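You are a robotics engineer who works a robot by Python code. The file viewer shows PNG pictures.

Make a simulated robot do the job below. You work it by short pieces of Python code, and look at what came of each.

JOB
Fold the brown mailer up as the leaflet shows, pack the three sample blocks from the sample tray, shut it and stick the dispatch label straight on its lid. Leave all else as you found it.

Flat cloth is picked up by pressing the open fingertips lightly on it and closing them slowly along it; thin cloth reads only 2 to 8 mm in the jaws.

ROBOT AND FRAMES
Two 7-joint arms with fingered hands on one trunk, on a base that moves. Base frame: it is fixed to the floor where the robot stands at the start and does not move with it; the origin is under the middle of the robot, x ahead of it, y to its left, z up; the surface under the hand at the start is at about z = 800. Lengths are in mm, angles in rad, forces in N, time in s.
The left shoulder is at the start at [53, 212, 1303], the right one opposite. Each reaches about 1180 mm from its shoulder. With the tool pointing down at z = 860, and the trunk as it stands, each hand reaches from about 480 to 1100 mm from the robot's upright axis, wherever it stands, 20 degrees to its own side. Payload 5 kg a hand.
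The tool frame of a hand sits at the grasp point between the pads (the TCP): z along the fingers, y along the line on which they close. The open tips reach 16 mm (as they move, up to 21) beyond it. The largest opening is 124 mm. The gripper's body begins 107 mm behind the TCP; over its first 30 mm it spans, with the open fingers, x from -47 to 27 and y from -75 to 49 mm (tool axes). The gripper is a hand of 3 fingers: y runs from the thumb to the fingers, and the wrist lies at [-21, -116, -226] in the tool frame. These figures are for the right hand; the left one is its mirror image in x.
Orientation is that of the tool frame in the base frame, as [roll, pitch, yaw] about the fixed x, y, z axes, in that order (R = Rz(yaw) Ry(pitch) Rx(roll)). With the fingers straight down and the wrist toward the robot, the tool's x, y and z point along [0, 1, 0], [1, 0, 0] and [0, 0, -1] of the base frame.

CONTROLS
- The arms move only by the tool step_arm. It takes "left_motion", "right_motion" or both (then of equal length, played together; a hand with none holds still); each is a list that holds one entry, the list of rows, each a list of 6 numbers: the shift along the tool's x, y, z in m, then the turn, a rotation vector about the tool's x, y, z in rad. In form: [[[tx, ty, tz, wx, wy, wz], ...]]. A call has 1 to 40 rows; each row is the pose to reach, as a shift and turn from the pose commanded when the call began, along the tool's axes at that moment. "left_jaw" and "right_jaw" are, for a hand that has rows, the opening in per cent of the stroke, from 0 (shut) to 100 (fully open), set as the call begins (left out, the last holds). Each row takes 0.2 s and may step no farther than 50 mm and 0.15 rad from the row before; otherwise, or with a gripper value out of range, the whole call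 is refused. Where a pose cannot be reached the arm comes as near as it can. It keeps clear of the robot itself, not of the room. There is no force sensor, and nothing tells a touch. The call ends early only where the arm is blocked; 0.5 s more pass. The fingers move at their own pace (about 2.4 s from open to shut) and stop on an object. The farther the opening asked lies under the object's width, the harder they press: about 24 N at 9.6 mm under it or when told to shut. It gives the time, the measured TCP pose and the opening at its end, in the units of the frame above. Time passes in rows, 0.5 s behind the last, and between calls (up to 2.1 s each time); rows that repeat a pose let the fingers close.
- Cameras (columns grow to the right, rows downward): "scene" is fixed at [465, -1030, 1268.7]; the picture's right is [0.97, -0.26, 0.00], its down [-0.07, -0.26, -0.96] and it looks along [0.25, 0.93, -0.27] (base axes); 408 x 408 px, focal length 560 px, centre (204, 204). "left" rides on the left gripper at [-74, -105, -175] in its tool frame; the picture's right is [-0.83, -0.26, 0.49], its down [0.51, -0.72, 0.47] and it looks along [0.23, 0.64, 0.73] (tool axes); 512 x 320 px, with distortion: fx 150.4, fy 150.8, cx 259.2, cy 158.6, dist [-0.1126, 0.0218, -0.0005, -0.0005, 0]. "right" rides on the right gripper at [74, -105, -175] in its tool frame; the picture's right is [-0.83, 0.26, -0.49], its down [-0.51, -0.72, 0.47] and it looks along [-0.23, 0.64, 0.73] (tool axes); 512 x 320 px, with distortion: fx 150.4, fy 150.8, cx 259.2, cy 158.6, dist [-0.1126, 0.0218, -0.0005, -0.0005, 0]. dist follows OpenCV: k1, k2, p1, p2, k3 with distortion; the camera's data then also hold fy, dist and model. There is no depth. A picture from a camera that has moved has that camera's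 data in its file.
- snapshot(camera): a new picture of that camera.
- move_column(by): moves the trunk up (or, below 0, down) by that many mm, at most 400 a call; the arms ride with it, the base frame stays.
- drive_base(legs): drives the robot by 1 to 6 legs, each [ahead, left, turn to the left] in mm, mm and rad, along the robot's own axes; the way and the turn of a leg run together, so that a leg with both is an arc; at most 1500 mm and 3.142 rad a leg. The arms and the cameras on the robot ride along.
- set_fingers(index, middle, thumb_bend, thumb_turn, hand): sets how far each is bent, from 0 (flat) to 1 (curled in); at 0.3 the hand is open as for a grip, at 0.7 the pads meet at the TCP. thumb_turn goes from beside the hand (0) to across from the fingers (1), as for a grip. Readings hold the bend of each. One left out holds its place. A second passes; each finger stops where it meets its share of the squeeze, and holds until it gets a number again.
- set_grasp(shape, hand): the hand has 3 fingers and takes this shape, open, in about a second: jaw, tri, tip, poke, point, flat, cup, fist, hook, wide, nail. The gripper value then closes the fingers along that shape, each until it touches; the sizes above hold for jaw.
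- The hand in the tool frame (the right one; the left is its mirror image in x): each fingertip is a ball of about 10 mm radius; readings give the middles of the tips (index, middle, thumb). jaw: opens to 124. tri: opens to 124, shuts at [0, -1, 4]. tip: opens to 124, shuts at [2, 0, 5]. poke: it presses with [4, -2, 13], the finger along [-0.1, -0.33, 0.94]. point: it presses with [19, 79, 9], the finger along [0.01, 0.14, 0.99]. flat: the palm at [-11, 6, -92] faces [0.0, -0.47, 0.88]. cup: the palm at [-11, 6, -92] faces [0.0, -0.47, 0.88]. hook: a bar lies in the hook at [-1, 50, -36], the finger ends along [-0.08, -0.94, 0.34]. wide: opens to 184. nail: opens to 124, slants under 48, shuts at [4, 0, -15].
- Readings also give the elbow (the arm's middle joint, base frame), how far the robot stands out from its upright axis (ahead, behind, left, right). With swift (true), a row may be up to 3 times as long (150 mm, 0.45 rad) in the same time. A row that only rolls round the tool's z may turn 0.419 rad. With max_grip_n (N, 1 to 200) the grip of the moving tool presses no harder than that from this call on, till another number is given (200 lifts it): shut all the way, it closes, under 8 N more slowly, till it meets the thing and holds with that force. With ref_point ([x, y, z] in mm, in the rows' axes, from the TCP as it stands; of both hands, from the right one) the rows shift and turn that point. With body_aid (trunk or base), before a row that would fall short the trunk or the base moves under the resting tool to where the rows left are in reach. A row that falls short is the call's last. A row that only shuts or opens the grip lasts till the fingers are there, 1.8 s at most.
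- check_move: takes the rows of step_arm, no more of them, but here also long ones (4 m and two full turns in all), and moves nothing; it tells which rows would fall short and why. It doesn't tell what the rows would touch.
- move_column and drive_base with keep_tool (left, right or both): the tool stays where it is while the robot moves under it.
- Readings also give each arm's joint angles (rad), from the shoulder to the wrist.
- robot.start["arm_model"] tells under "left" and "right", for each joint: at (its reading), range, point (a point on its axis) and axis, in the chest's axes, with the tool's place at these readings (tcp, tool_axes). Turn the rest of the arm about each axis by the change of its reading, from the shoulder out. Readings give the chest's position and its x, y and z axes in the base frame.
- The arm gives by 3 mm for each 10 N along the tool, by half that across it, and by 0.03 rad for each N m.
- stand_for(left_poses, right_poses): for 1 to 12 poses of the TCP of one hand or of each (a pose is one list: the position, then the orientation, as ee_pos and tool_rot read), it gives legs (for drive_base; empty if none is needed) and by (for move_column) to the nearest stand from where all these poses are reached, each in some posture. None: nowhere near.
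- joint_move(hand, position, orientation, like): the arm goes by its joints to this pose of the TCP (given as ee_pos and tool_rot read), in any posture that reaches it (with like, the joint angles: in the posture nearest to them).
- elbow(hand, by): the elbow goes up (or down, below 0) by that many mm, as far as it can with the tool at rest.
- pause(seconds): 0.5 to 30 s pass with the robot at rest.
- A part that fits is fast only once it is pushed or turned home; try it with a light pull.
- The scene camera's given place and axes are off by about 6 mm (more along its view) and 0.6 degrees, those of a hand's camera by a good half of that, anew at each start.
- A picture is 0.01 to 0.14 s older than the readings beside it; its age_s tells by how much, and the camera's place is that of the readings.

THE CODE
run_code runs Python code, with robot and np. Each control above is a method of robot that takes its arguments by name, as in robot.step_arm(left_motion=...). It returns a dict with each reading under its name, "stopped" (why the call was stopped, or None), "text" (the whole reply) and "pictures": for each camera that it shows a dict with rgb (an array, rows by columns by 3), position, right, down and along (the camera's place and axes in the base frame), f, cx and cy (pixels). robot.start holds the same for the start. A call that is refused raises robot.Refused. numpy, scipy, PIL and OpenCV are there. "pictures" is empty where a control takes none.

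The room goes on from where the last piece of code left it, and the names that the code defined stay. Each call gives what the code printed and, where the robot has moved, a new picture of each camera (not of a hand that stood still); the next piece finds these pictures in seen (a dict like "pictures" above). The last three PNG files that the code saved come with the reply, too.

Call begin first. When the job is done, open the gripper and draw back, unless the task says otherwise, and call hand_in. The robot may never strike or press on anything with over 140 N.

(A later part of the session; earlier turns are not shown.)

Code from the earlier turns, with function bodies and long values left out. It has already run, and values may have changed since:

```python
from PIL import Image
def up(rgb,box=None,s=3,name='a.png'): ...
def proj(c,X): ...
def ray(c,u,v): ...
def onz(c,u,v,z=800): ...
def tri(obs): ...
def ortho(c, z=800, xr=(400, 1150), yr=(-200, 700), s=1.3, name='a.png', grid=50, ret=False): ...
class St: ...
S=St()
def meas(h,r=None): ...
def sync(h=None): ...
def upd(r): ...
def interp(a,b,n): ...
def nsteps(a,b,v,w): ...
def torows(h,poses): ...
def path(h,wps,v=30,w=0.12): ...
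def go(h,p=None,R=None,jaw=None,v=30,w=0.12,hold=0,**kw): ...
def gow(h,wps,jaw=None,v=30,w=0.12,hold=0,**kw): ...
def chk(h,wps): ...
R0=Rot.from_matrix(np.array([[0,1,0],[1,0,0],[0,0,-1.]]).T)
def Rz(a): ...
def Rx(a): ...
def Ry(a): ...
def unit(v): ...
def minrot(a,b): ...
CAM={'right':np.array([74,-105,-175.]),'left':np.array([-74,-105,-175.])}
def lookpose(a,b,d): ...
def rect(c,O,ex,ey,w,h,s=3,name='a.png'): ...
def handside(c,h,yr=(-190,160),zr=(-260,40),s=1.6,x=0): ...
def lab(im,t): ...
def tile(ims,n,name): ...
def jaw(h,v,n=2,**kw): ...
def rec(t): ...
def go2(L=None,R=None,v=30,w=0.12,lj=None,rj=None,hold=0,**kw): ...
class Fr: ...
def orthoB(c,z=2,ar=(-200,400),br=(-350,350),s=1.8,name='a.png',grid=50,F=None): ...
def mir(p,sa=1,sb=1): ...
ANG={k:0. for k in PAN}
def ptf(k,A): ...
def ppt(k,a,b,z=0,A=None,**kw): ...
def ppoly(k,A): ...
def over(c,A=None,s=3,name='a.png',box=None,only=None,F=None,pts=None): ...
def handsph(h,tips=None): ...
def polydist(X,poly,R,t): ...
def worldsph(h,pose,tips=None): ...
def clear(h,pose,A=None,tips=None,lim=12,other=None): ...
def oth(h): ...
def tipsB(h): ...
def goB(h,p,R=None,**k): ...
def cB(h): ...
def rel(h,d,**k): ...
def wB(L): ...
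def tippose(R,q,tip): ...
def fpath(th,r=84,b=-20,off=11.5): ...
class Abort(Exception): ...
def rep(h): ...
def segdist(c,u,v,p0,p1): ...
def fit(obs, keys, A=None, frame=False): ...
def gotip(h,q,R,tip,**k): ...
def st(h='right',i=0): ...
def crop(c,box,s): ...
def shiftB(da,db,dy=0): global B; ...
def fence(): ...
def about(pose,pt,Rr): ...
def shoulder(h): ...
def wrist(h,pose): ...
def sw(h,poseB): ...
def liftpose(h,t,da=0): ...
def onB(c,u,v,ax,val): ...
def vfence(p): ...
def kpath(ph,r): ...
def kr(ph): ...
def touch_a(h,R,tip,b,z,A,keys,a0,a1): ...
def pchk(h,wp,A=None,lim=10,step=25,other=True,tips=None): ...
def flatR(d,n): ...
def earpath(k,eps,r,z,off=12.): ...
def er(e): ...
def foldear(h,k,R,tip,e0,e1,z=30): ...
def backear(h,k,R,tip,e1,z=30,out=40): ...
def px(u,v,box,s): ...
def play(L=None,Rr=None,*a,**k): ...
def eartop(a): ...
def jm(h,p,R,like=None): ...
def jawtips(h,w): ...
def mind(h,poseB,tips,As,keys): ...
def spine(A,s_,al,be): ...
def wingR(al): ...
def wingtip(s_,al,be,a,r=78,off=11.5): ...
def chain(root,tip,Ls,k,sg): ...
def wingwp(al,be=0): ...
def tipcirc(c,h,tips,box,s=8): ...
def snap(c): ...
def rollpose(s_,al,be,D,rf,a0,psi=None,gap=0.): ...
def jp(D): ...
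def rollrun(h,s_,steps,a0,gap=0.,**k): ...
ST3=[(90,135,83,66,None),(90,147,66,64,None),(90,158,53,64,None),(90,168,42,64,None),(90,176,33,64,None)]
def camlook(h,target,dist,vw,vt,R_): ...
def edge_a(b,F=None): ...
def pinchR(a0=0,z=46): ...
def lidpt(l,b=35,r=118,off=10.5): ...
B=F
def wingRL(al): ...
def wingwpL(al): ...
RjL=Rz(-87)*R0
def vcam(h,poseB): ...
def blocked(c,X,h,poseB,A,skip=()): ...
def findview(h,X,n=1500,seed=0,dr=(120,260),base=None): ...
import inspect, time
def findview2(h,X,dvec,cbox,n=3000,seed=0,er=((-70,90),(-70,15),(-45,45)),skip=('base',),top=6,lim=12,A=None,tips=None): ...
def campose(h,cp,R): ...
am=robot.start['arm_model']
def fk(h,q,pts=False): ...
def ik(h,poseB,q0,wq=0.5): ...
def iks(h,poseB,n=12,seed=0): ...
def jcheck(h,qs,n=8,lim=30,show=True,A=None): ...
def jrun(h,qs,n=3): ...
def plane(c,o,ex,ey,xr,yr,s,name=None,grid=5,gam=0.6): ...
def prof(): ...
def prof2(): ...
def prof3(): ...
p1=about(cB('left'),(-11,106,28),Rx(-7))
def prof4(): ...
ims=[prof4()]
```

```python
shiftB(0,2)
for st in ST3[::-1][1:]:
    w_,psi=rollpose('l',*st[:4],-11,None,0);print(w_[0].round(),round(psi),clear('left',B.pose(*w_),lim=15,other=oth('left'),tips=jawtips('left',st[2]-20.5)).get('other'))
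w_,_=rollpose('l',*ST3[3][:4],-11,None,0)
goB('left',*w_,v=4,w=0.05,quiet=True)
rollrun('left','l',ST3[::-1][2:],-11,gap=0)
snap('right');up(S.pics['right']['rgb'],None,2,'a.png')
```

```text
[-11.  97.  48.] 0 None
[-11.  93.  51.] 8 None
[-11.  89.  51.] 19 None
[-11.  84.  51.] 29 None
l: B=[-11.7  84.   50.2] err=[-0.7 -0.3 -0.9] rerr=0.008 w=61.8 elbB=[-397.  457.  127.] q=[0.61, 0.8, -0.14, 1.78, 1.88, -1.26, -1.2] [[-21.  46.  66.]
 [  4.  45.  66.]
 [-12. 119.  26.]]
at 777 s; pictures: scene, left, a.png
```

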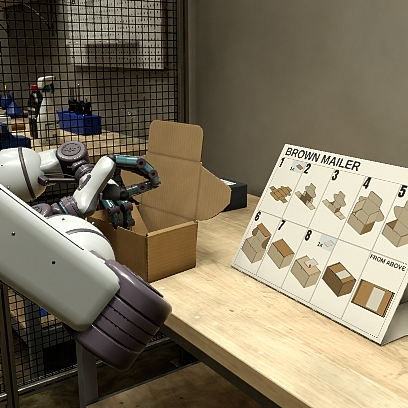

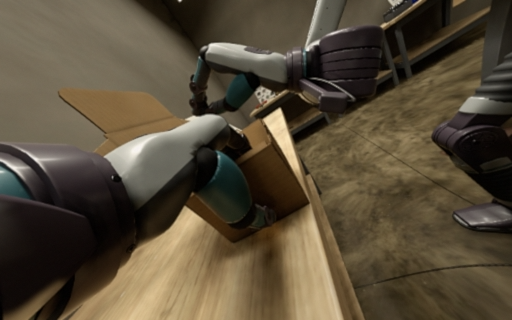

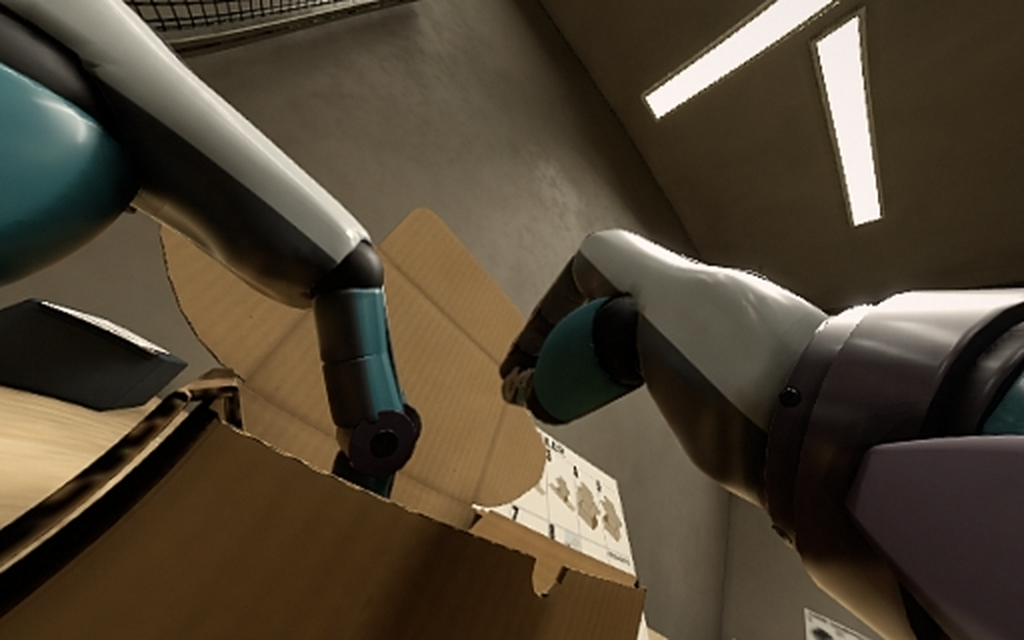

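```python
ANG.update(sl=86,pl=50,il=88)
wp=[([-11,90,85],Rx(-12)*RjL),([-11,95,140],Rx(-10)*RjL),([-11,125,175],Rx(-10)*RjL)]
jaw('left',jp(100),3)
pchk('left',wp,lim=8)
gow('left',wB(wp),v=12)
snap('right');i1=plane(S.pics['right'],(-63,0,0),(0,-1,0),(0,0,1),(-122,-84),(96,118),20,gam=0.45);tile([i1],1,'a.png')
```

```text
l: B=[-12.2 124.5 175.3] err=[-1.2 -0.5  0.3] rerr=0.006 w=79.1 elbB=[-340.  505.  224.] q=[0.84, 1.0, -0.21, 1.96, 1.74, -1.39, -0.79]
at 781 s; pictures: scene, left, a.png
```

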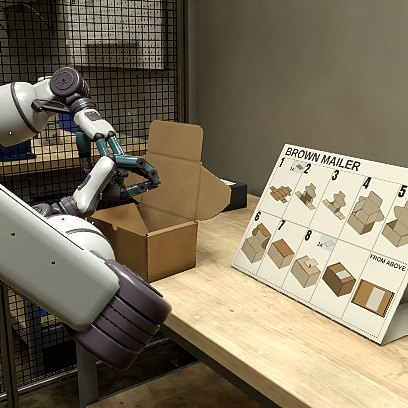

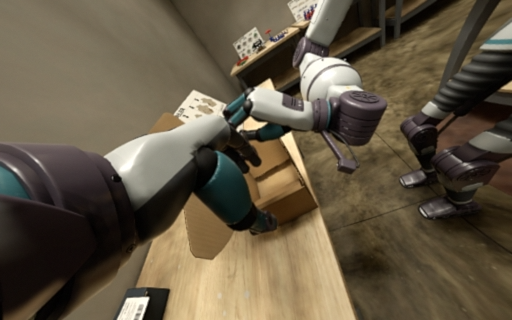

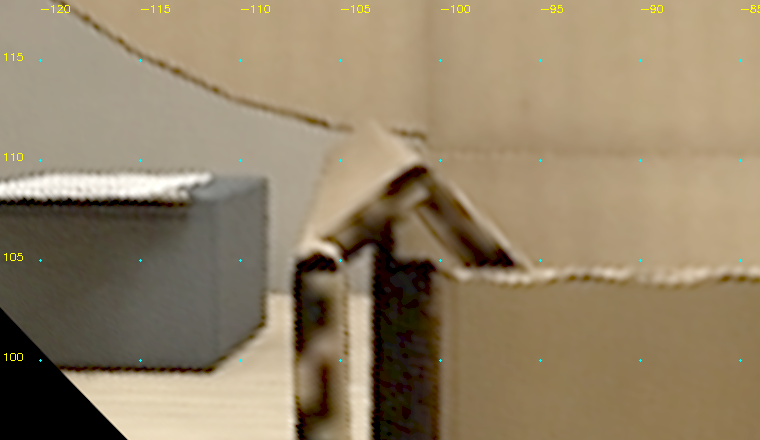

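```python
r=upd(robot.set_grasp(shape='poke',hand='left'));print(S.last['left_fingertips'],S.last['left_bend'],S.last['left_grip_width'])
tk=np.array(S.last['left_fingertips'][0]);RK=Rx(-17)*RjL
w_=tippose(RK,(-35,100.5,135),tk);print(w_[0],clear('left',B.pose(*w_),lim=30,other=oth('left')))
```

```text
[[-3.4, 7.7, 5.7], [12.6, -4.1, -49.4], [-14.2, 0.3, -46.4]] [0.67, 0.9, 1.0, 0.94] 0.2
[-32.00764644 109.69014087 138.15073498] {'fl': (25, 'index'), 'sl': (23, 'index'), 'pl': (17, 'index'), 'il': (17, 'index')}
at 782 s; pictures: scene, left
```

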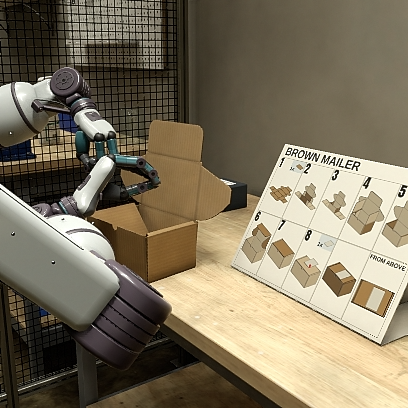

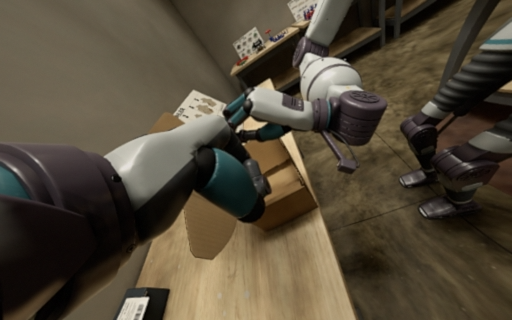

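```python
gotip('left',(-42,100.5,140),RK,tk,v=15,quiet=True)
gotip('left',(-42,100.5,125),RK,tk,v=5)
def prof5():
    snap('right');return plane(S.pics['right'],(-63,0,0),(0,-1,0),(0,0,1),(-120,-84),(96,128),12,gam=0.45)
print(tipsB('left')[0].round(1));tile([prof5()],1,'a.png')
```

```text
l: B=[-39.7 107.9 128.2] err=[-0.7 -1.8  0. ] rerr=0.004 w=0.2 elbB=[-385.  507.  190.] q=[0.64, 0.97, -0.12, 1.99, 1.78, -1.28, -0.89]
[-43.9 105.8 124.6]
at 785 s; pictures: scene, left, a.png
```

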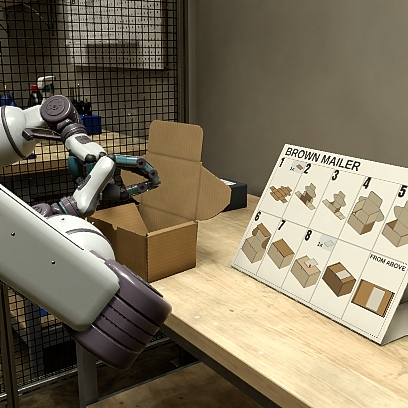

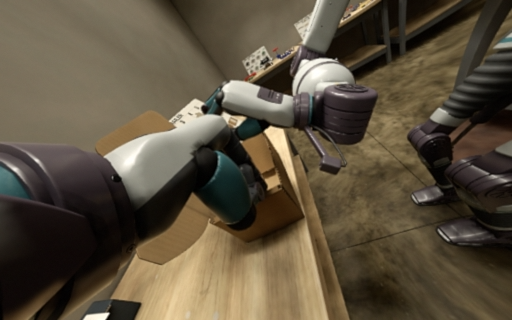

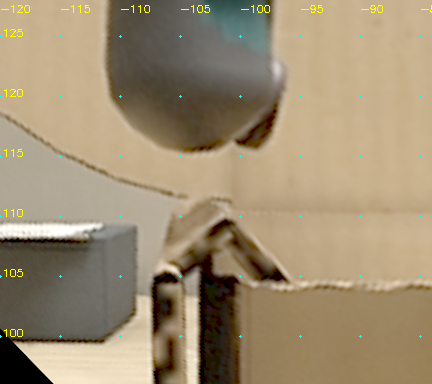

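```python
tk=np.array(S.last['left_fingertips'][0]);print(tk)
gotip('left',(-42,101.5,122),RK,tk,v=3,quiet=True);ims=[prof5()];print(tipsB('left')[0].round(1))
for z,b in [(118,101.5),(115,101),(112,100.7),(109,100.5),(106,100.5)]:
    gotip('left',(-42,b,z),RK,tk,v=1.5,quiet=True);print(z,rep('left')[:60],tipsB('left')[0].round(1),S.last['left_fingertips'][0]);ims.append(prof5())
tile(ims,3,'a.png')
```

```text
[-4.2  0.7  4.1]
[-43.1 101.7 121.6]
118 l: B=[-37.4 104.  121.9] err=[0.5 0.4 0.2] rerr=0.003 w=0.2  [-41.5 101.9 118.3] [-4.2, 0.7, 4.1]
115 l: B=[-39.2 102.4 120.5] err=[-1.4 -0.6  1.8] rerr=0.003 w=0 [-43.4 100.4 116.9] [-4.2, 0.7, 4.1]
112 l: B=[-38.4 102.1 119. ] err=[-0.5 -0.6  3.3] rerr=0.004 w=0 [-43.   98.9 115.3] [-4.7, 1.8, 4.5]
109 l: B=[-38.6 101.1 116.4] err=[-0.8 -1.4  3.7] rerr=0.003 w=0 [-42.2  94.2 113.2] [-3.9, 5.5, 5.1]
106 l: B=[-37.7 101.8 110.6] err=[ 0.1 -0.7  0.9] rerr=0.003 w=0 [-43.5 100.9 106.7] [-5.8, -0.5, 4.0]
at 791 s; pictures: scene, left, a.png
```

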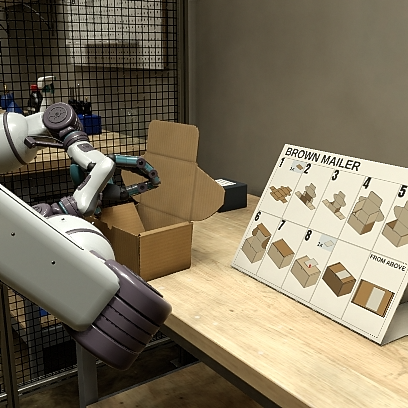

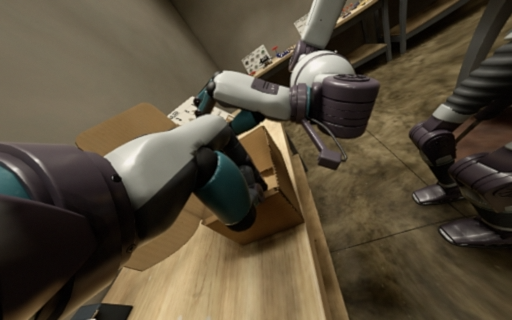

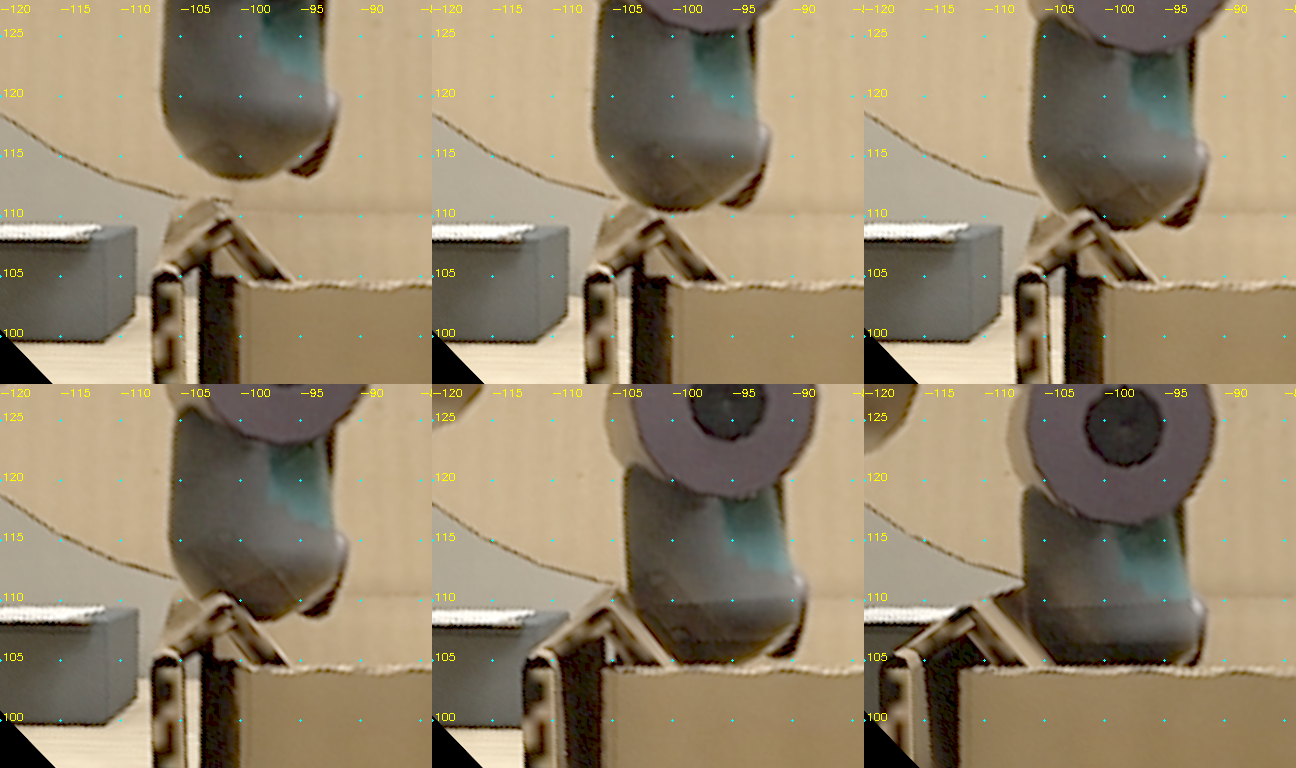

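```python
gotip('left',(-42,99,135),RK,tk,v=8,quiet=True)
goB('left',(-30,135,150),RjL,v=15,quiet=True)
r=upd(robot.set_grasp(shape='fist',hand='left'));upd(robot.pause(seconds=1));print(S.last['left_fingertips'],S.last['left_bend'],S.last['left_grip_width'])
goB('left',(-25,135,125),RjL,v=10)
snap('right');i1=plane(S.pics['right'],(-33,0,0),(0,-1,0),(0,0,1),(-200,-50),(90,240),6,grid=10,gam=0.6);tile([i1],1,'a.png');tile([prof5()],1,'b.png')
```

```text
[[-7.2, -7.0, -68.4], [13.3, -9.9, -69.7], [-27.0, 21.1, -23.2]] [1.0, 1.0, 0.85, 0.83] 0.2
l: B=[-26.8 133.1 125.6] err=[-1.8 -1.9  0.6] rerr=0.006 w=0.2 elbB=[-347.  512.  226.] q=[0.83, 1.02, -0.3, 2.0, 1.59, -1.42, -0.74]
at 797 s; pictures: scene, left, a.png, b.png
```

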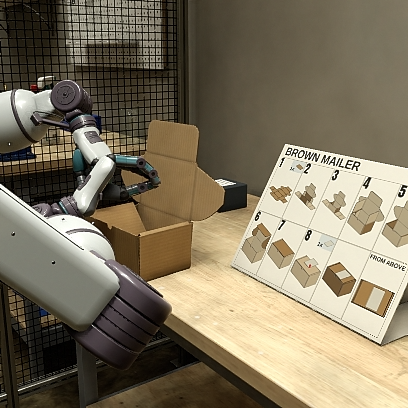

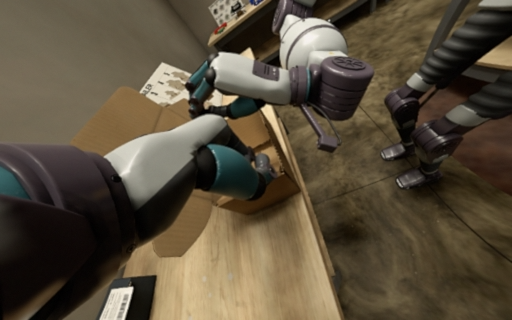

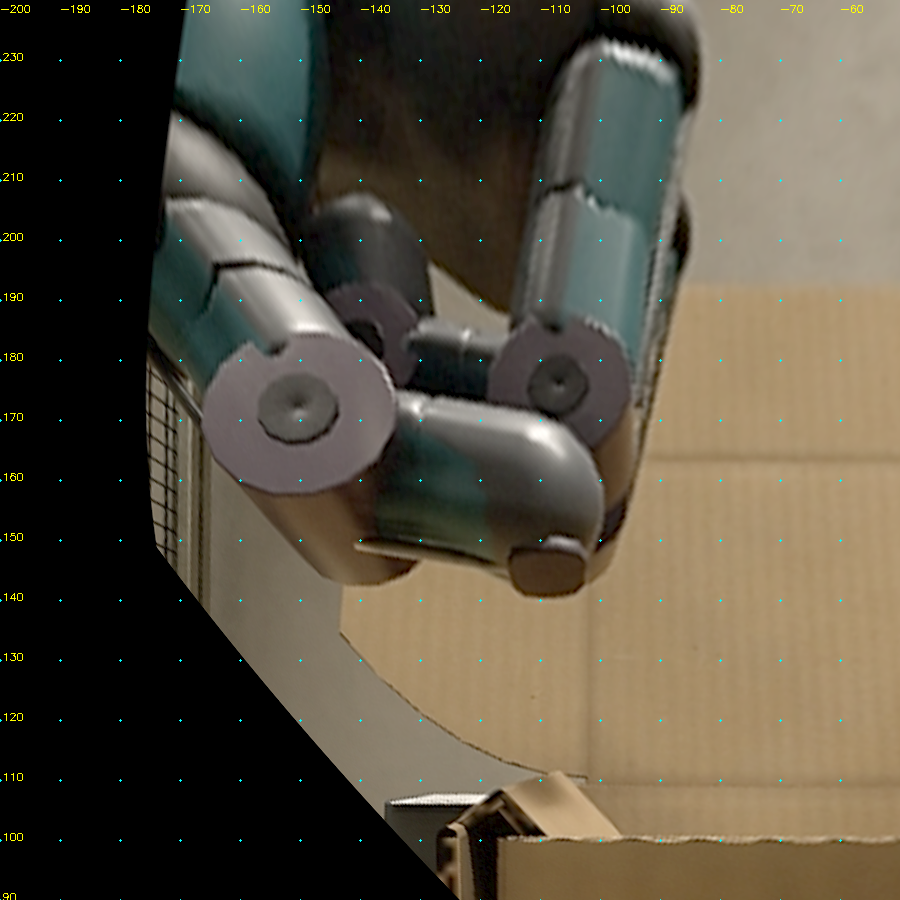

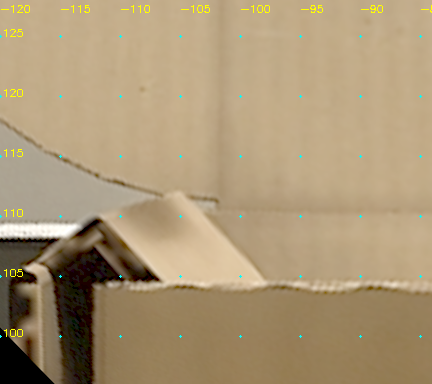

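```python
shiftB(0,8,-1.2)
upd(robot.set_fingers(hand='left',thumb_bend=0.3,thumb_turn=1.0));upd(robot.pause(seconds=1));print(S.last['left_fingertips'],S.last['left_bend'])
RF=Rx(-10)*RjL;tf=np.array([3,17,-30.])
w_=tippose(RF,(-15,101,118),tf);print(w_[0],clear('left',B.pose(*w_),lim=25,other=oth('left')))
goB('left',*w_,v=8)
def prof6(s=8):
    snap('right');return plane(S.pics['right'],(-63,0,0),(0,-1,0),(0,0,1),(-128,-72),(96,136),s,gam=0.45)
tile([prof6(14)],1,'a.png')
```

```text
[[-8.8, -7.2, -70.1], [13.3, -9.9, -69.7], [-18.1, -23.4, 1.7]] [1.0, 1.0, 0.37, 0.89]
[-18.88559986 112.35471994  85.53505816] {'fl': (19, 'index'), 'sl': (11, 'thumb'), 'pl': (10, 'middle'), 'il': (10, 'middle')}
l: B=[-18.8 112.   84.9] err=[ 0.1 -0.4 -0.6] rerr=0.004 w=78.7 elbB=[-378.  487.  192.] q=[0.72, 0.96, -0.24, 1.92, 1.68, -1.31, -0.92]
at 802 s; pictures: scene, left, a.png
```

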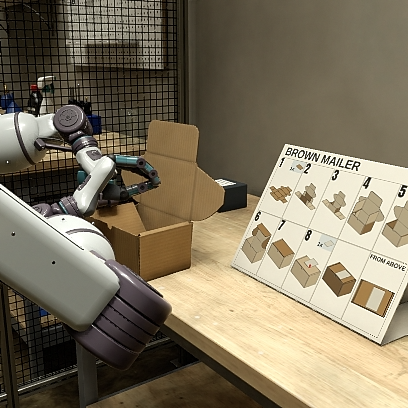

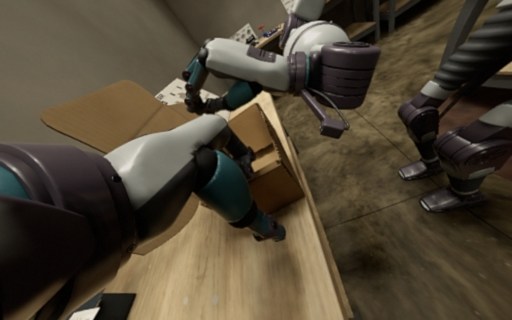

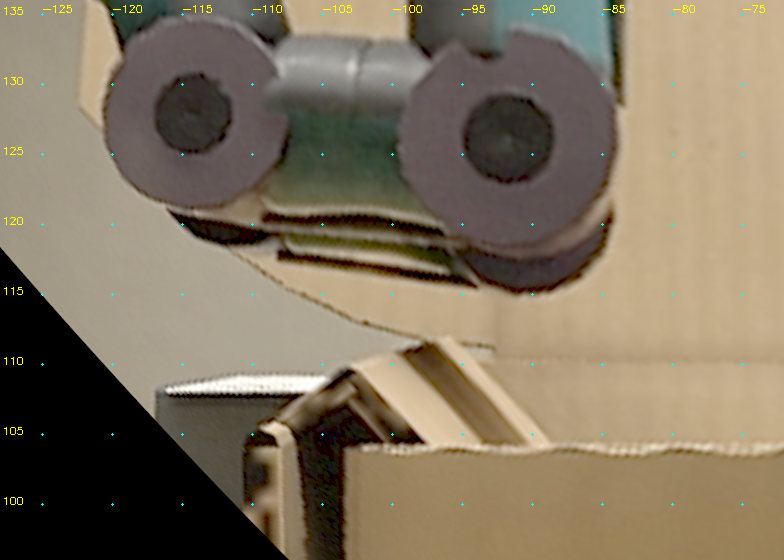

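```python
pF=cB('left');ims=[]
for dz in [8,11,14,17]:
    goB('left',pF[0]-[0,0,dz],pF[1],v=2,quiet=True);print(dz,rep('left')[:62],S.last['left_fingertips'][:2]);ims.append(prof6(10))
tile(ims,2,'a.png')
```

```text
8 l: B=[-18.8 111.7  77.8] err=[ 0.1 -0.7  0.3] rerr=0.004 w=82. [[-8.8, -7.2, -70.1], [13.3, -9.9, -69.7]]
11 l: B=[-19.5 111.9  76.5] err=[-0.6 -0.5  2. ] rerr=0.005 w=82. [[-8.8, -7.2, -70.1], [12.5, -9.6, -69.5]]
14 l: B=[-19.4 111.6  76.1] err=[-0.5 -0.8  4.6] rerr=0.010 w=82. [[-8.8, -7.2, -70.1], [12.5, -9.6, -69.5]]
17 l: B=[-17.6 111.9  75.2] err=[ 1.3 -0.5  6.7] rerr=0.013 w=82. [[-8.8, -7.2, -70.1], [13.0, -8.6, -71.8]]
at 805 s; pictures: scene, left, a.png
```

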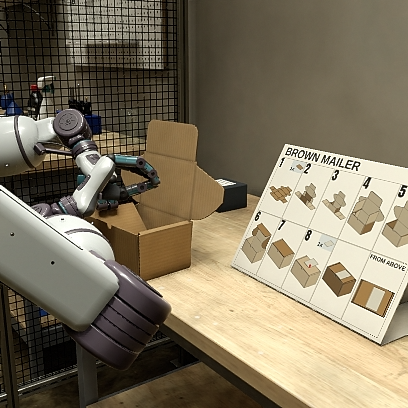

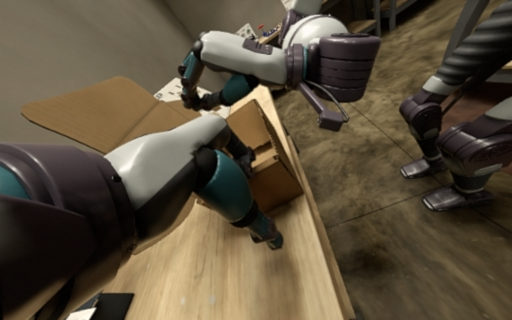

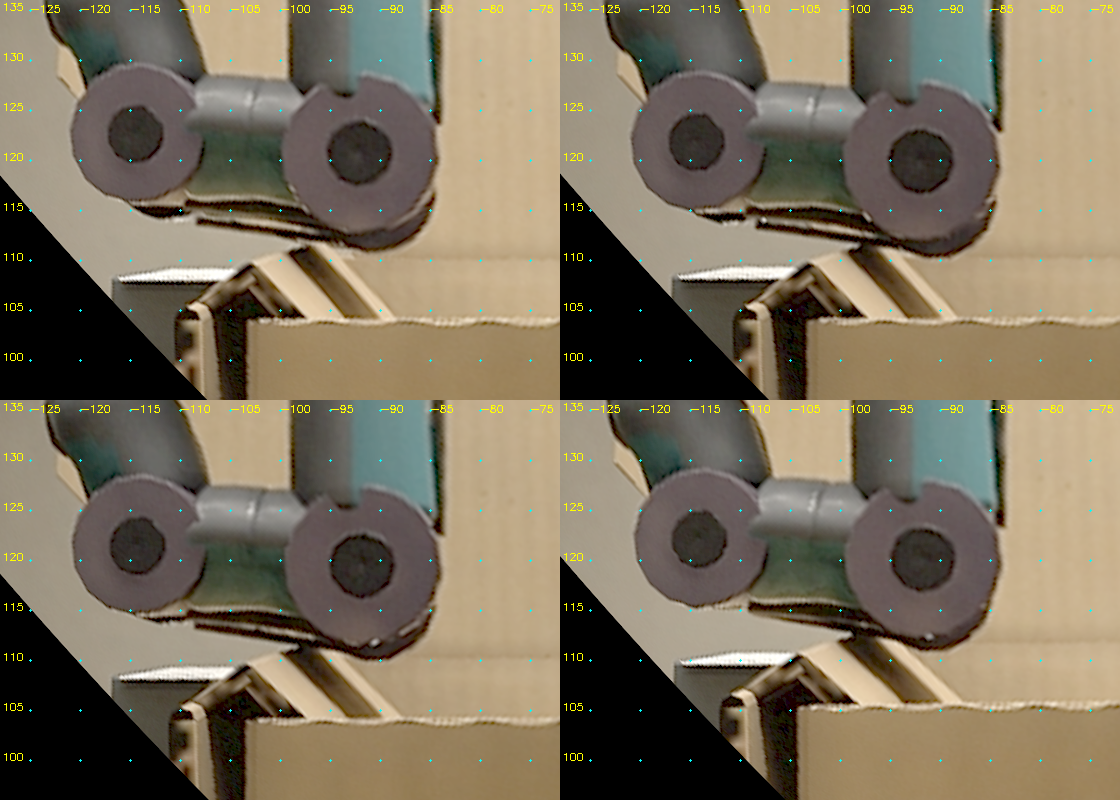

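```python
ims=[]
for dz,db in [(18,-3),(20,-5),(23,-7),(26,-8)]:
    goB('left',pF[0]+[0,db,-dz],pF[1],v=1.5,quiet=True);print(dz,rep('left')[:62],S.last['left_fingertips'][:2]);ims.append(prof6(10))
    if abs(B.R.inv().apply(meas('left')[0]-S.cmd['left'][0])[2])>14: break
tile(ims,2,'a.png')
```

```text
18 l: B=[-20.9 109.7  74.1] err=[-2.   0.4  6.6] rerr=0.015 w=82. [[-8.8, -7.2, -70.1], [12.7, -7.9, -71.8]]
20 l: B=[-18.2 107.1  73.6] err=[ 0.7 -0.2  8.1] rerr=0.017 w=82. [[-8.8, -7.2, -70.1], [13.2, -8.3, -73.3]]
23 l: B=[-18.3 104.2  71.3] err=[ 0.6 -1.2  8.8] rerr=0.014 w=82. [[-8.8, -7.2, -70.1], [13.3, -8.2, -74.1]]
26 l: B=[-19.2 103.1  70.4] err=[-0.3 -1.2 10.9] rerr=0.014 w=82. [[-8.8, -7.2, -70.1], [13.4, -7.4, -76.4]]
at 809 s; pictures: scene, left, a.png
```

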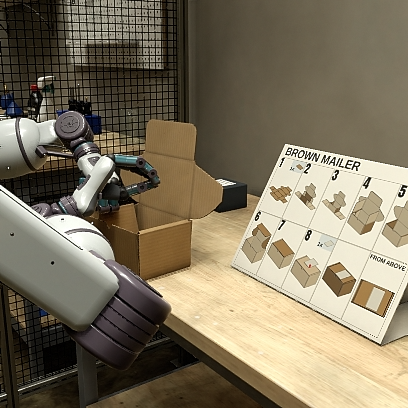

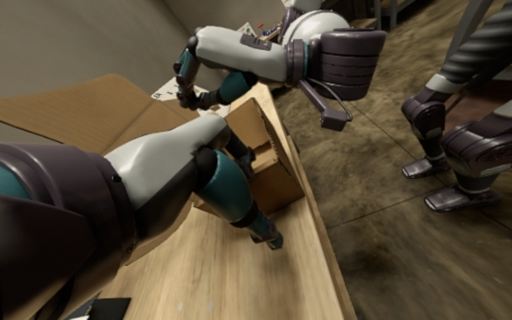

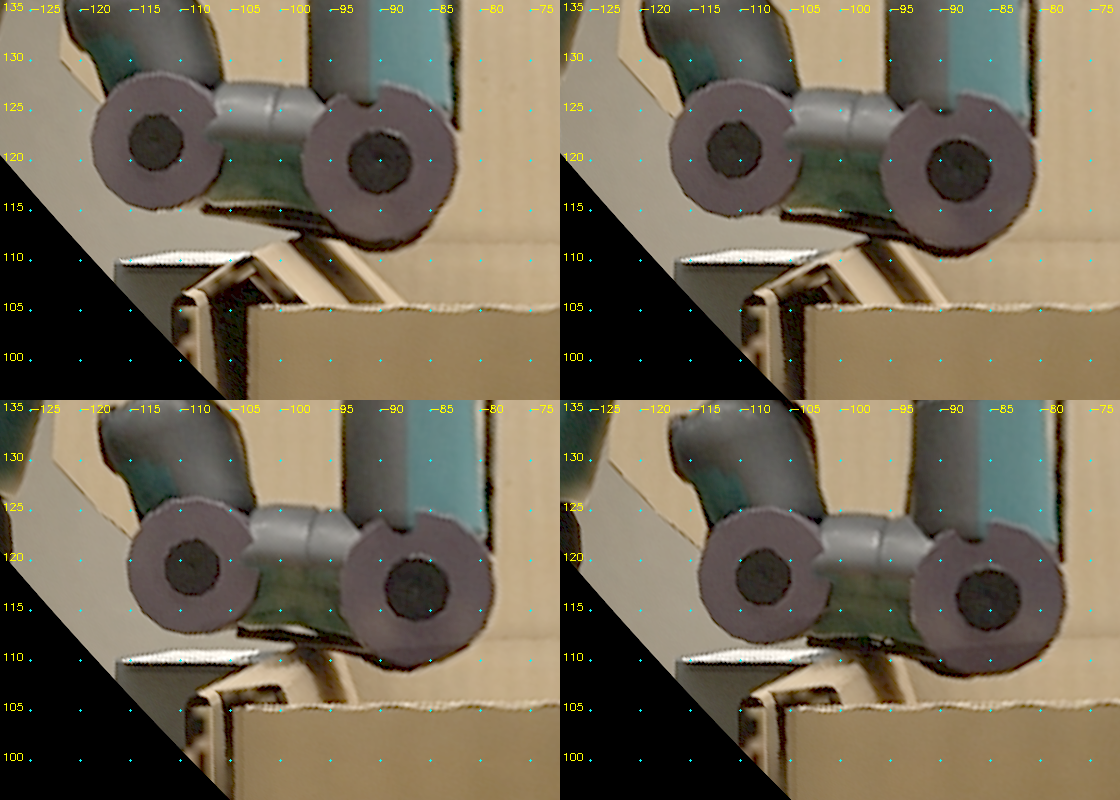

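```python
def prof7(s=18):
    snap('right');return plane(S.pics['right'],(-63,0,0),(0,-1,0),(0,0,1),(-116,-84),(100,118),s,gam=0.45)
ims=[prof7()]
for dz,db in [(28,-9),(30,-10),(32,-10.5)]:
    goB('left',pF[0]+[0,db,-dz],pF[1],v=1.5,quiet=True);print(dz,rep('left')[:62],S.last['left_fingertips'][:2]);ims.append(prof7())
    if abs(B.R.inv().apply(meas('left')[0]-S.cmd['left'][0])[2])>15: break
tile(ims,2,'a.png')
```

```text
28 l: B=[-18.7 102.6  70. ] err=[ 0.2 -0.7 12.5] rerr=0.014 w=82. [[-8.8, -7.2, -70.1], [13.4, -6.7, -78.0]]
30 l: B=[-18.3  99.9  69.3] err=[ 0.6 -2.4 13.8] rerr=0.014 w=83. [[-8.3, -7.1, -72.1], [12.3, -6.9, -79.2]]
Traceback (most recent call last):
  File "code14", line 4, in goB
    def goB(h,p,R=None,**k): return go(h,B.p(p) if p is not None else None,None if R is None else B.R*R,**k)
                                    ~~^^^^^^^^^^^^^^^^^^^^^^^^^^^^^^^^^^^^^^^^^^^^^^^^^^^^^^^^^^^^^^^^^^^^^^
  File "code4", line 65, in go
    return play(L=Q,lj=jaw,**kw) if h=='left' else play(Rr=Q,rj=jaw,**kw)
           ~~~~^^^^^^^^^^^^^^^^^
  File "code61", line 7, in play
    r=_play(L,Rr,*a,**k)
  File "code17", line 33, in play
    raise Abort(f"{r['stopped']} {m}")
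Abort: None l: B=[-17.8 101.5  67.9] err=[ 1.1 -0.3 14.4] rerr=0.015 w=84.3 elbB=[-377.  474.  185.] q=[0.72, 0.94, -0.26, 1.9, 1.65, -1.3, -0.94]
at 812 s; pictures: scene
```

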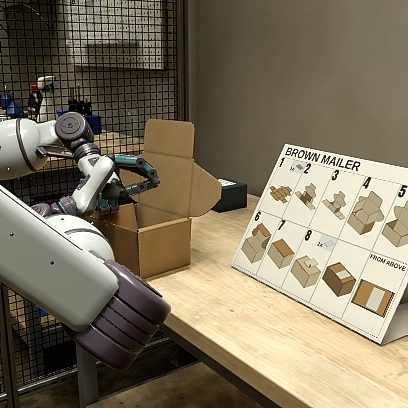

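```python
ims.append(prof7()); tile(ims,2,'a.png'); print(S.last['left_fingertips'])
snap('left');up(S.pics['left']['rgb'],(200,110,320,230),7,'b.png')
```

```text
[[-8.9, -5.8, -71.9], [12.7, -5.7, -80.2], [-0.5, -73.2, 2.6]]
at 812 s; pictures: a.png, b.png
```

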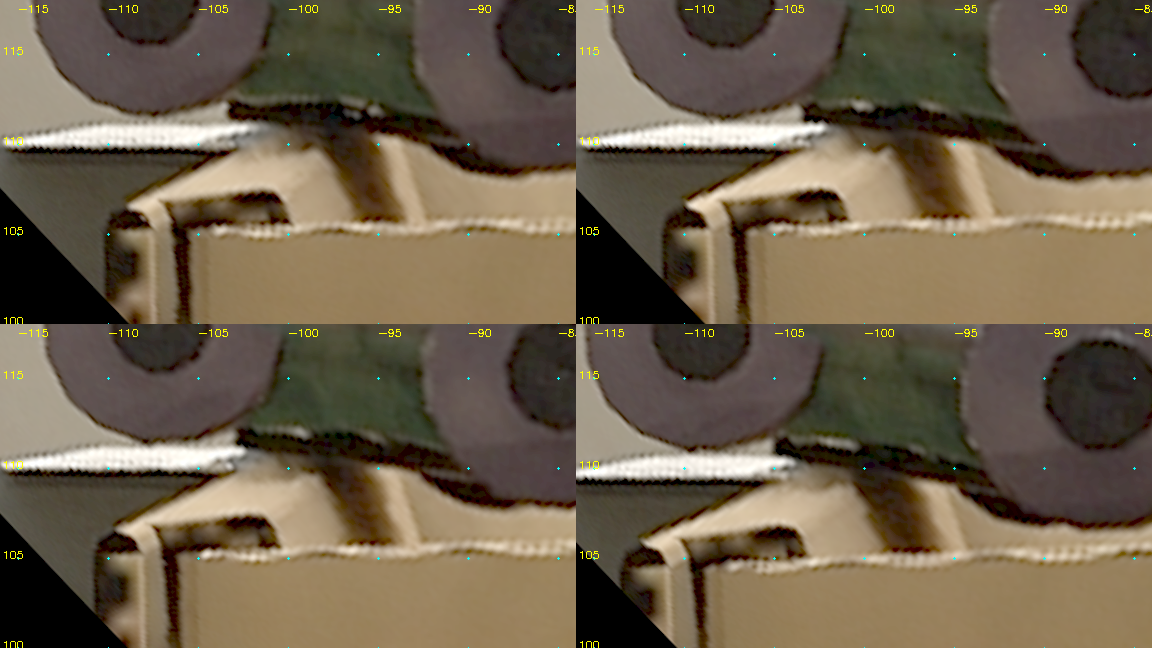

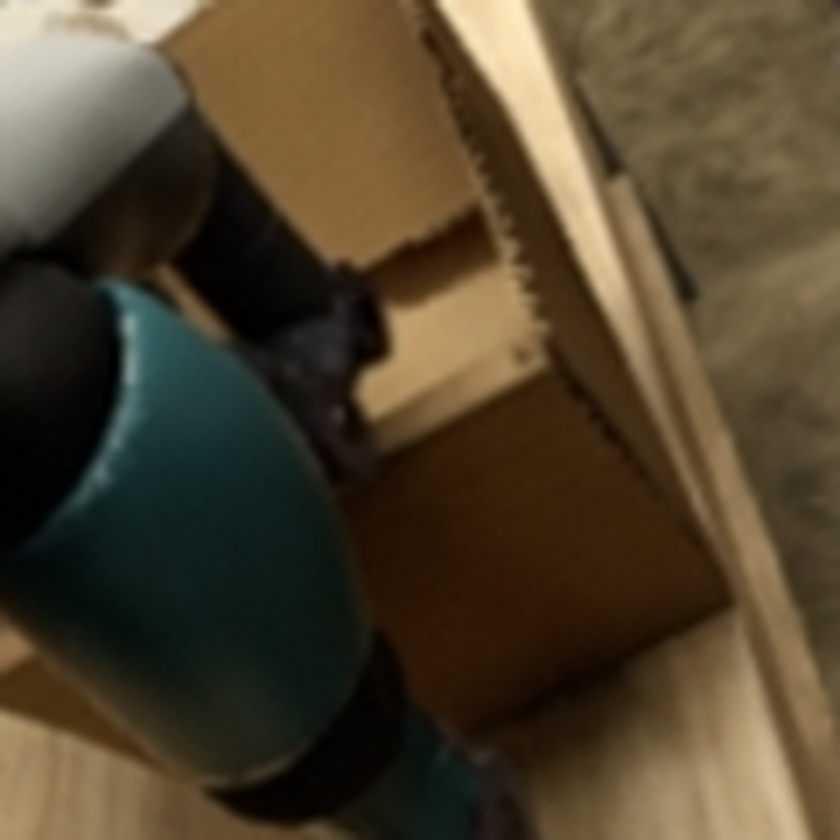

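```python
S.cmd['left']=B.pose(pF[0]+[0,-10.5,-32],pF[1])
goB('left',pF[0]+[0,-10,-28],pF[1],v=2,tol=18)
A2=dict(ANG,sl=90,pl=84,il=76,k=86)
o=findview2('right',(-34,66,5),(0,.7,.7),((-100,-30),(-20,75),(135,220)),n=5000,er=((-60,60),(-85,0),(-60,40)),skip=('base','il'),top=10,lim=22,A=A2)
```

```text
l: B=[-18.  102.1  67.6] err=[ 0.9 -0.3 10.1] rerr=0.010 w=84.8 elbB=[-380.  480.  184.] q=[0.72, 0.94, -0.26, 1.9, 1.65, -1.3, -0.93]
at 813 s; pictures: scene
```

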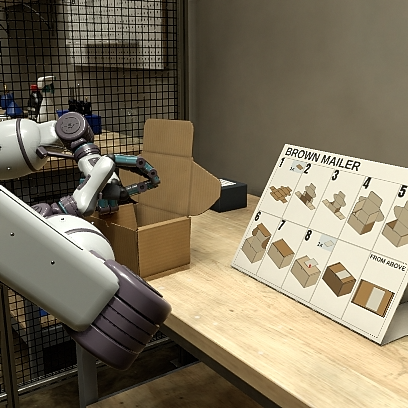

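```python
t0=time.time()
o=findview2('right',(-30,66,5),(0,1,0),((-90,-40),(-10,75),(140,240)),n=7000,er=((-90,20),(-45,15),(-60,20)),skip=('base','il'),top=10,lim=18,A=A2);print(time.time()-t0)
```

```text
(np.float64(0.27), [-68.0, 12.0, -32.0], [-197.0, -63.0, 28.0], [-82.0, 69.0, 156.0], [40.0, 71.0])
(np.float64(0.28), [-7.0, 7.0, -51.0], [-2.0, -126.0, 153.0], [-78.0, 67.0, 218.0], [28.0, 57.0])
(np.float64(0.29), [-83.0, 3.0, 0.0], [-133.0, -99.0, 4.0], [-72.0, 6.0, 184.0], [58.0, 293.0])
(np.float64(0.29), [-69.0, -1.0, -4.0], [-110.0, -128.0, 52.0], [-69.0, 4.0, 220.0], [40.0, 275.0])
(np.float64(0.29), [-65.0, -3.0, -22.0], [-124.0, -107.0, 89.0], [-47.0, 51.0, 216.0], [26.0, 223.0])
(np.float64(0.3), [-63.0, -2.0, -4.0], [-112.0, -139.0, 70.0], [-85.0, -1.0, 236.0], [27.0, 259.0])
(np.float64(0.33), [-71.0, -4.0, -6.0], [-105.0, -116.0, 54.0], [-56.0, 24.0, 213.0], [59.0, 279.0])
(np.float64(0.34), [-87.0, -5.0, -9.0], [-155.0, -76.0, 37.0], [-62.0, 48.0, 189.0], [57.0, 262.0])
(np.float64(0.38), [-84.0, 12.0, -16.0], [-181.0, -52.0, -8.0], [-69.0, 32.0, 158.0], [45.0, 190.0])
(np.float64(0.38), [-74.0, -14.0, -0.0], [-117.0, -98.0, 50.0], [-85.0, 60.0, 195.0], [72.0, 267.0])
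3.0936758518218994
at 813 s; pictures: none, as the robot has not moved
```

```python
Rd=Rz(-65)*Rx(-22)*R0
wd=campose('right',(-66,50,192),Rd);print(wd[0].round(),proj(vcam('right',wd),np.array([-30,66,5.])).round())
p,R=cB('right')
wp=[(p+[-40,-50,30],R),([-90,-150,170],Rz(-35)*Ry(-35)*Rx(-22)*R0),(wd[0]+[-20,-30,40],Rd),wd]
bad=pchk('right',wp,A=A2,lim=15);t=chk('right',wB(wp));print(t)
if not bad and 'every row' in t:
    gow('right',wB(wp),v=25);snap('right');over(S.pics['right'],A2,2,'a.png',only=['il','f','base'])
```

```text
[-143. -102.   57.] [ 23. 186.]
right hand would fall short: row 6, 7 (row 6: joint 2, 6 at its end (1 is at the shoulder); short by 42.0 mm and 0.332 rad; another posture of the arm reaches the last pose; with body_aid the robot looks for a place from which the rows are in reach)
right fingertips at the last pose, as now bent (base frame): [[553.0, 26.0, 852.0], [539.0, 15.0, 861.0], [541.0, 29.0, 857.0]]
at 813 s; pictures: scene
```

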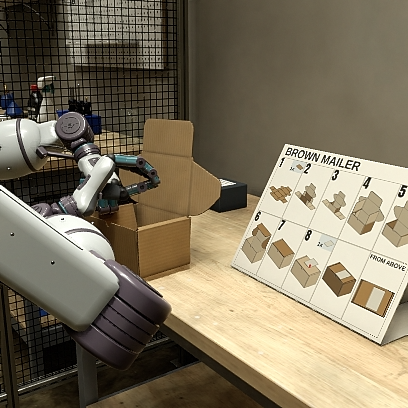

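```python
def findview3(h,X,dvec,cbox,er,n=4000,seed=0,skip=('base',),top=5,lim=15,A=None,q0=None,m=35):
    A=A or ANG;rg=np.random.default_rng(seed);cand=[];X=np.array(X,float);dvec=np.array(dvec,float)
    q0=np.array(S.last[h+'_joint angles']) if q0 is None else np.array(q0);rng=np.array(am[h]['range'])
    for i in range(n):
        e=[rg.uniform(*r) for r in er];R=Rz(e[0])*Ry(e[1])*Rx(e[2])*R0
        cp=np.array([rg.uniform(*r) for r in cbox]);w_=(cp-R.apply(CAM[h]),R);c=vcam(h,w_);u=proj(c,X)
        if not np.isfinite(u).all() or not(m<u[0]<512-m and m<u[1]<320-m) or not 430<sw(h,w_)<860: continue
        cand.append((1/np.linalg.norm(proj(c,X+dvec)-u),e,cp,w_,c,u))
    cand.sort(key=lambda t:t[0]);out=[]
    for r,e,cp,w_,c,u in cand:
        if clear(h,B.pose(*w_),A,lim=lim,other=oth(h)) or blocked(c,X,h,w_,A,skip): continue
        q,er_=ik(h,w_,q0);mar=min((q-rng[:,0]).min(),(rng[:,1]-q).min())
        if er_>1 or mar<0.12: continue
        out.append(w_);print(round(r,2),np.round(e).tolist(),'tcp',w_[0].round().tolist(),'cam',cp.round().tolist(),u.round().tolist(),q.round(2).tolist())
        if len(out)>=top: break
    return out
t0=time.time()
o=findview3('right',(-30,66,5),(0,1,0),((-90,-30),(-30,75),(140,260)),((-60,40),(-45,15),(-70,20)),n=7000,skip=('base','il'),A=A2);print(time.time()-t0)
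```

```text
25.82625412940979
at 813 s; pictures: none, as the robot has not moved
```

```python
t0=time.time()
o=findview3('right',(34,68,5),(0,.7,.7),((-130,-50),(-40,75),(140,230)),((-50,40),(-80,-20),(-60,30)),n=5000,skip=('base','il'),A=A2,lim=15,m=30);print(time.time()-t0)
```

```text
0.66 [-11.0, -24.0, -12.0] tcp [18.0, -166.0, 84.0] cam [-119.0, -30.0, 183.0] [40.0, 128.0] [1.16, 0.38, -1.17, 2.06, -0.26, -1.74, 1.08]
0.85 [-11.0, -37.0, -19.0] tcp [22.0, -117.0, 143.0] cam [-119.0, 41.0, 192.0] [36.0, 188.0] [1.2, 0.23, -1.26, 2.01, -0.59, -1.88, 0.99]
0.87 [-11.0, -23.0, -11.0] tcp [5.0, -164.0, 101.0] cam [-129.0, -29.0, 205.0] [57.0, 136.0] [1.16, 0.37, -1.14, 2.11, -0.24, -1.79, 1.04]
1.03 [-6.0, -36.0, -25.0] tcp [36.0, -97.0, 140.0] cam [-108.0, 60.0, 182.0] [60.0, 186.0] [1.22, 0.19, -1.28, 1.95, -0.57, -1.86, 0.93]
1.26 [12.0, -25.0, -42.0] tcp [39.0, -90.0, 165.0] cam [-123.0, 50.0, 195.0] [81.0, 129.0] [1.35, 0.19, -1.32, 1.96, -0.38, -1.87, 0.64]
8.543851852416992
at 813 s; pictures: none, as the robot has not moved
```

```python
w2=o[1];p,R=cB('right')
wp=[(p+[-15,-45,10],R),(w2[0]+[-10,-5,15],w2[1]),w2]
bad=pchk('right',wp,A=A2,lim=12);t=chk('right',wB(wp));print(t)
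if not bad and 'every row' in t:
    gow('right',wB(wp),v=20);snap('right');c=S.pics['right']
    over(c,A2,2,'a.png',only=['il','f','base'])
    im=crop(c,(0,100,150,260),6);Image.fromarray((255*(im/255.)**0.6).astype(np.uint8)).save('b.png')
```

```text
every row is in reach
right fingertips at the last pose, as now bent (base frame): [[712.0, 87.0, 942.0], [708.0, 68.0, 947.0], [701.0, 79.0, 939.0]]
r: B=[  21.8 -116.7  142.2] err=[-0.1 -0.2 -1. ] rerr=0.005 w=0.1 elbB=[-341. -400.   82.] q=[1.09, 0.18, -1.15, 2.01, -0.69, -1.8, 0.88]
at 816 s; pictures: scene, right, a.png, b.png
```

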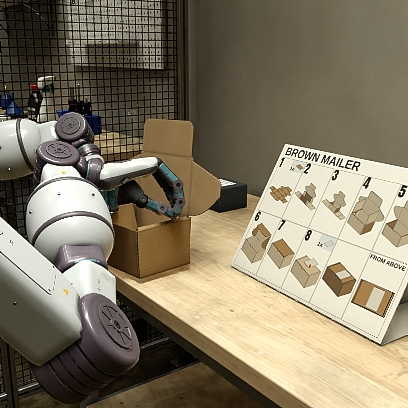

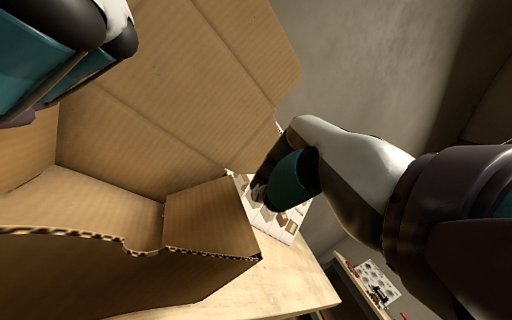

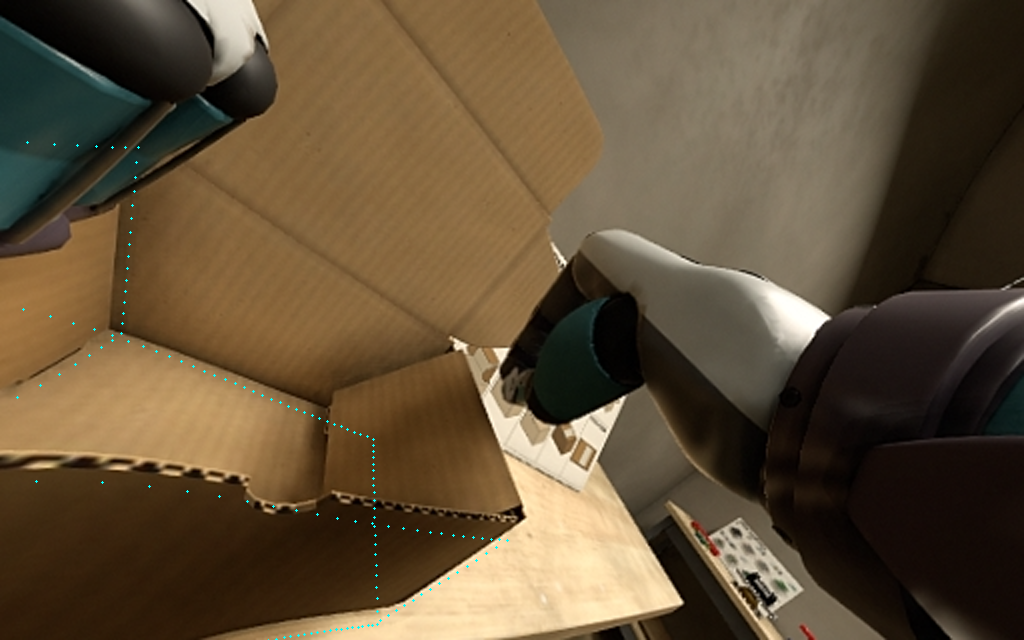

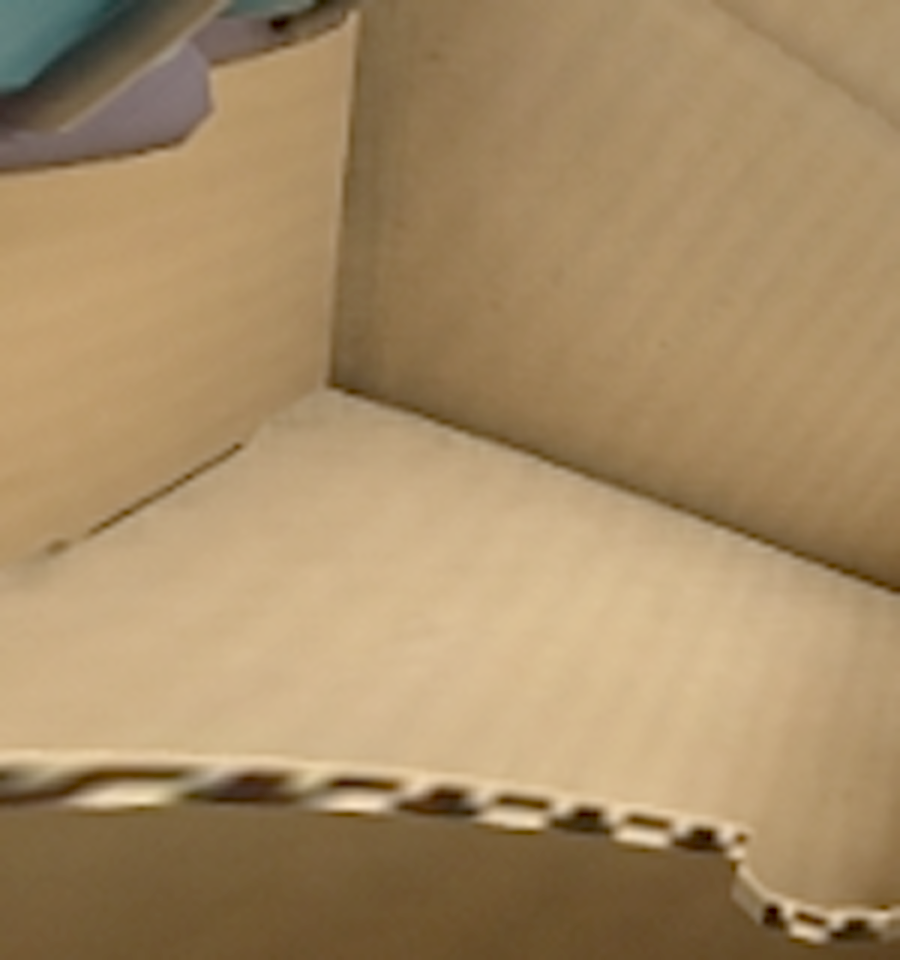

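```python
cA=S.pics['right']
for u,v in [(59.5,102.5),(57.5,131.7),(54.7,164.2)]: print('edge',onB(cA,u,v,0,61))
for u,v in [(56.7,164.7),(100,180),(149.2,198.7)]: print('foot',onB(cA,u,v,2,2.5))
for u,v in [(40.5,174.2),(15,188.8)]: print('tab',onB(cA,u,v,2,2.5),onB(cA,u,v,2,7))
for u,v in [(5,228),(60,230.5),(120,239),(170,248),(255,258)]: print('front top',onB(cA,u,v,2,103))
i1=plane(cA,(61,0,0),(0,-1,0),(0,0,1),(-115,-30),(-15,115),6,grid=10,gam=0.6);tile([i1],1,'a.png')
i1=plane(cA,(0,0,2.5),(0,-1,0),(1,0,0),(-115,-30),(-15,85),8,grid=10,gam=0.8);tile([i1],1,'b.png')
```

```text
edge [61.  94.  77.2]
edge [61.  83.9 48.3]
edge [61.  70.9 10.1]
foot [68.9 71.   2.5]
foot [71.6 30.7  2.5]
foot [ 76.3 -36.1   2.5]
tab [51.2 71.5  2.5] [47.1 70.7  7. ]
tab [31.1 71.2  2.5] [27.5 70.4  7. ]
front top [-64.3  45.5 103. ]
front top [-64.   34.8 103. ]
front top [-62.7  13.  103. ]
front top [-61.2 -15.7 103. ]
front top [ -54.7 -112.9  103. ]
at 816 s; pictures: a.png, b.png
```

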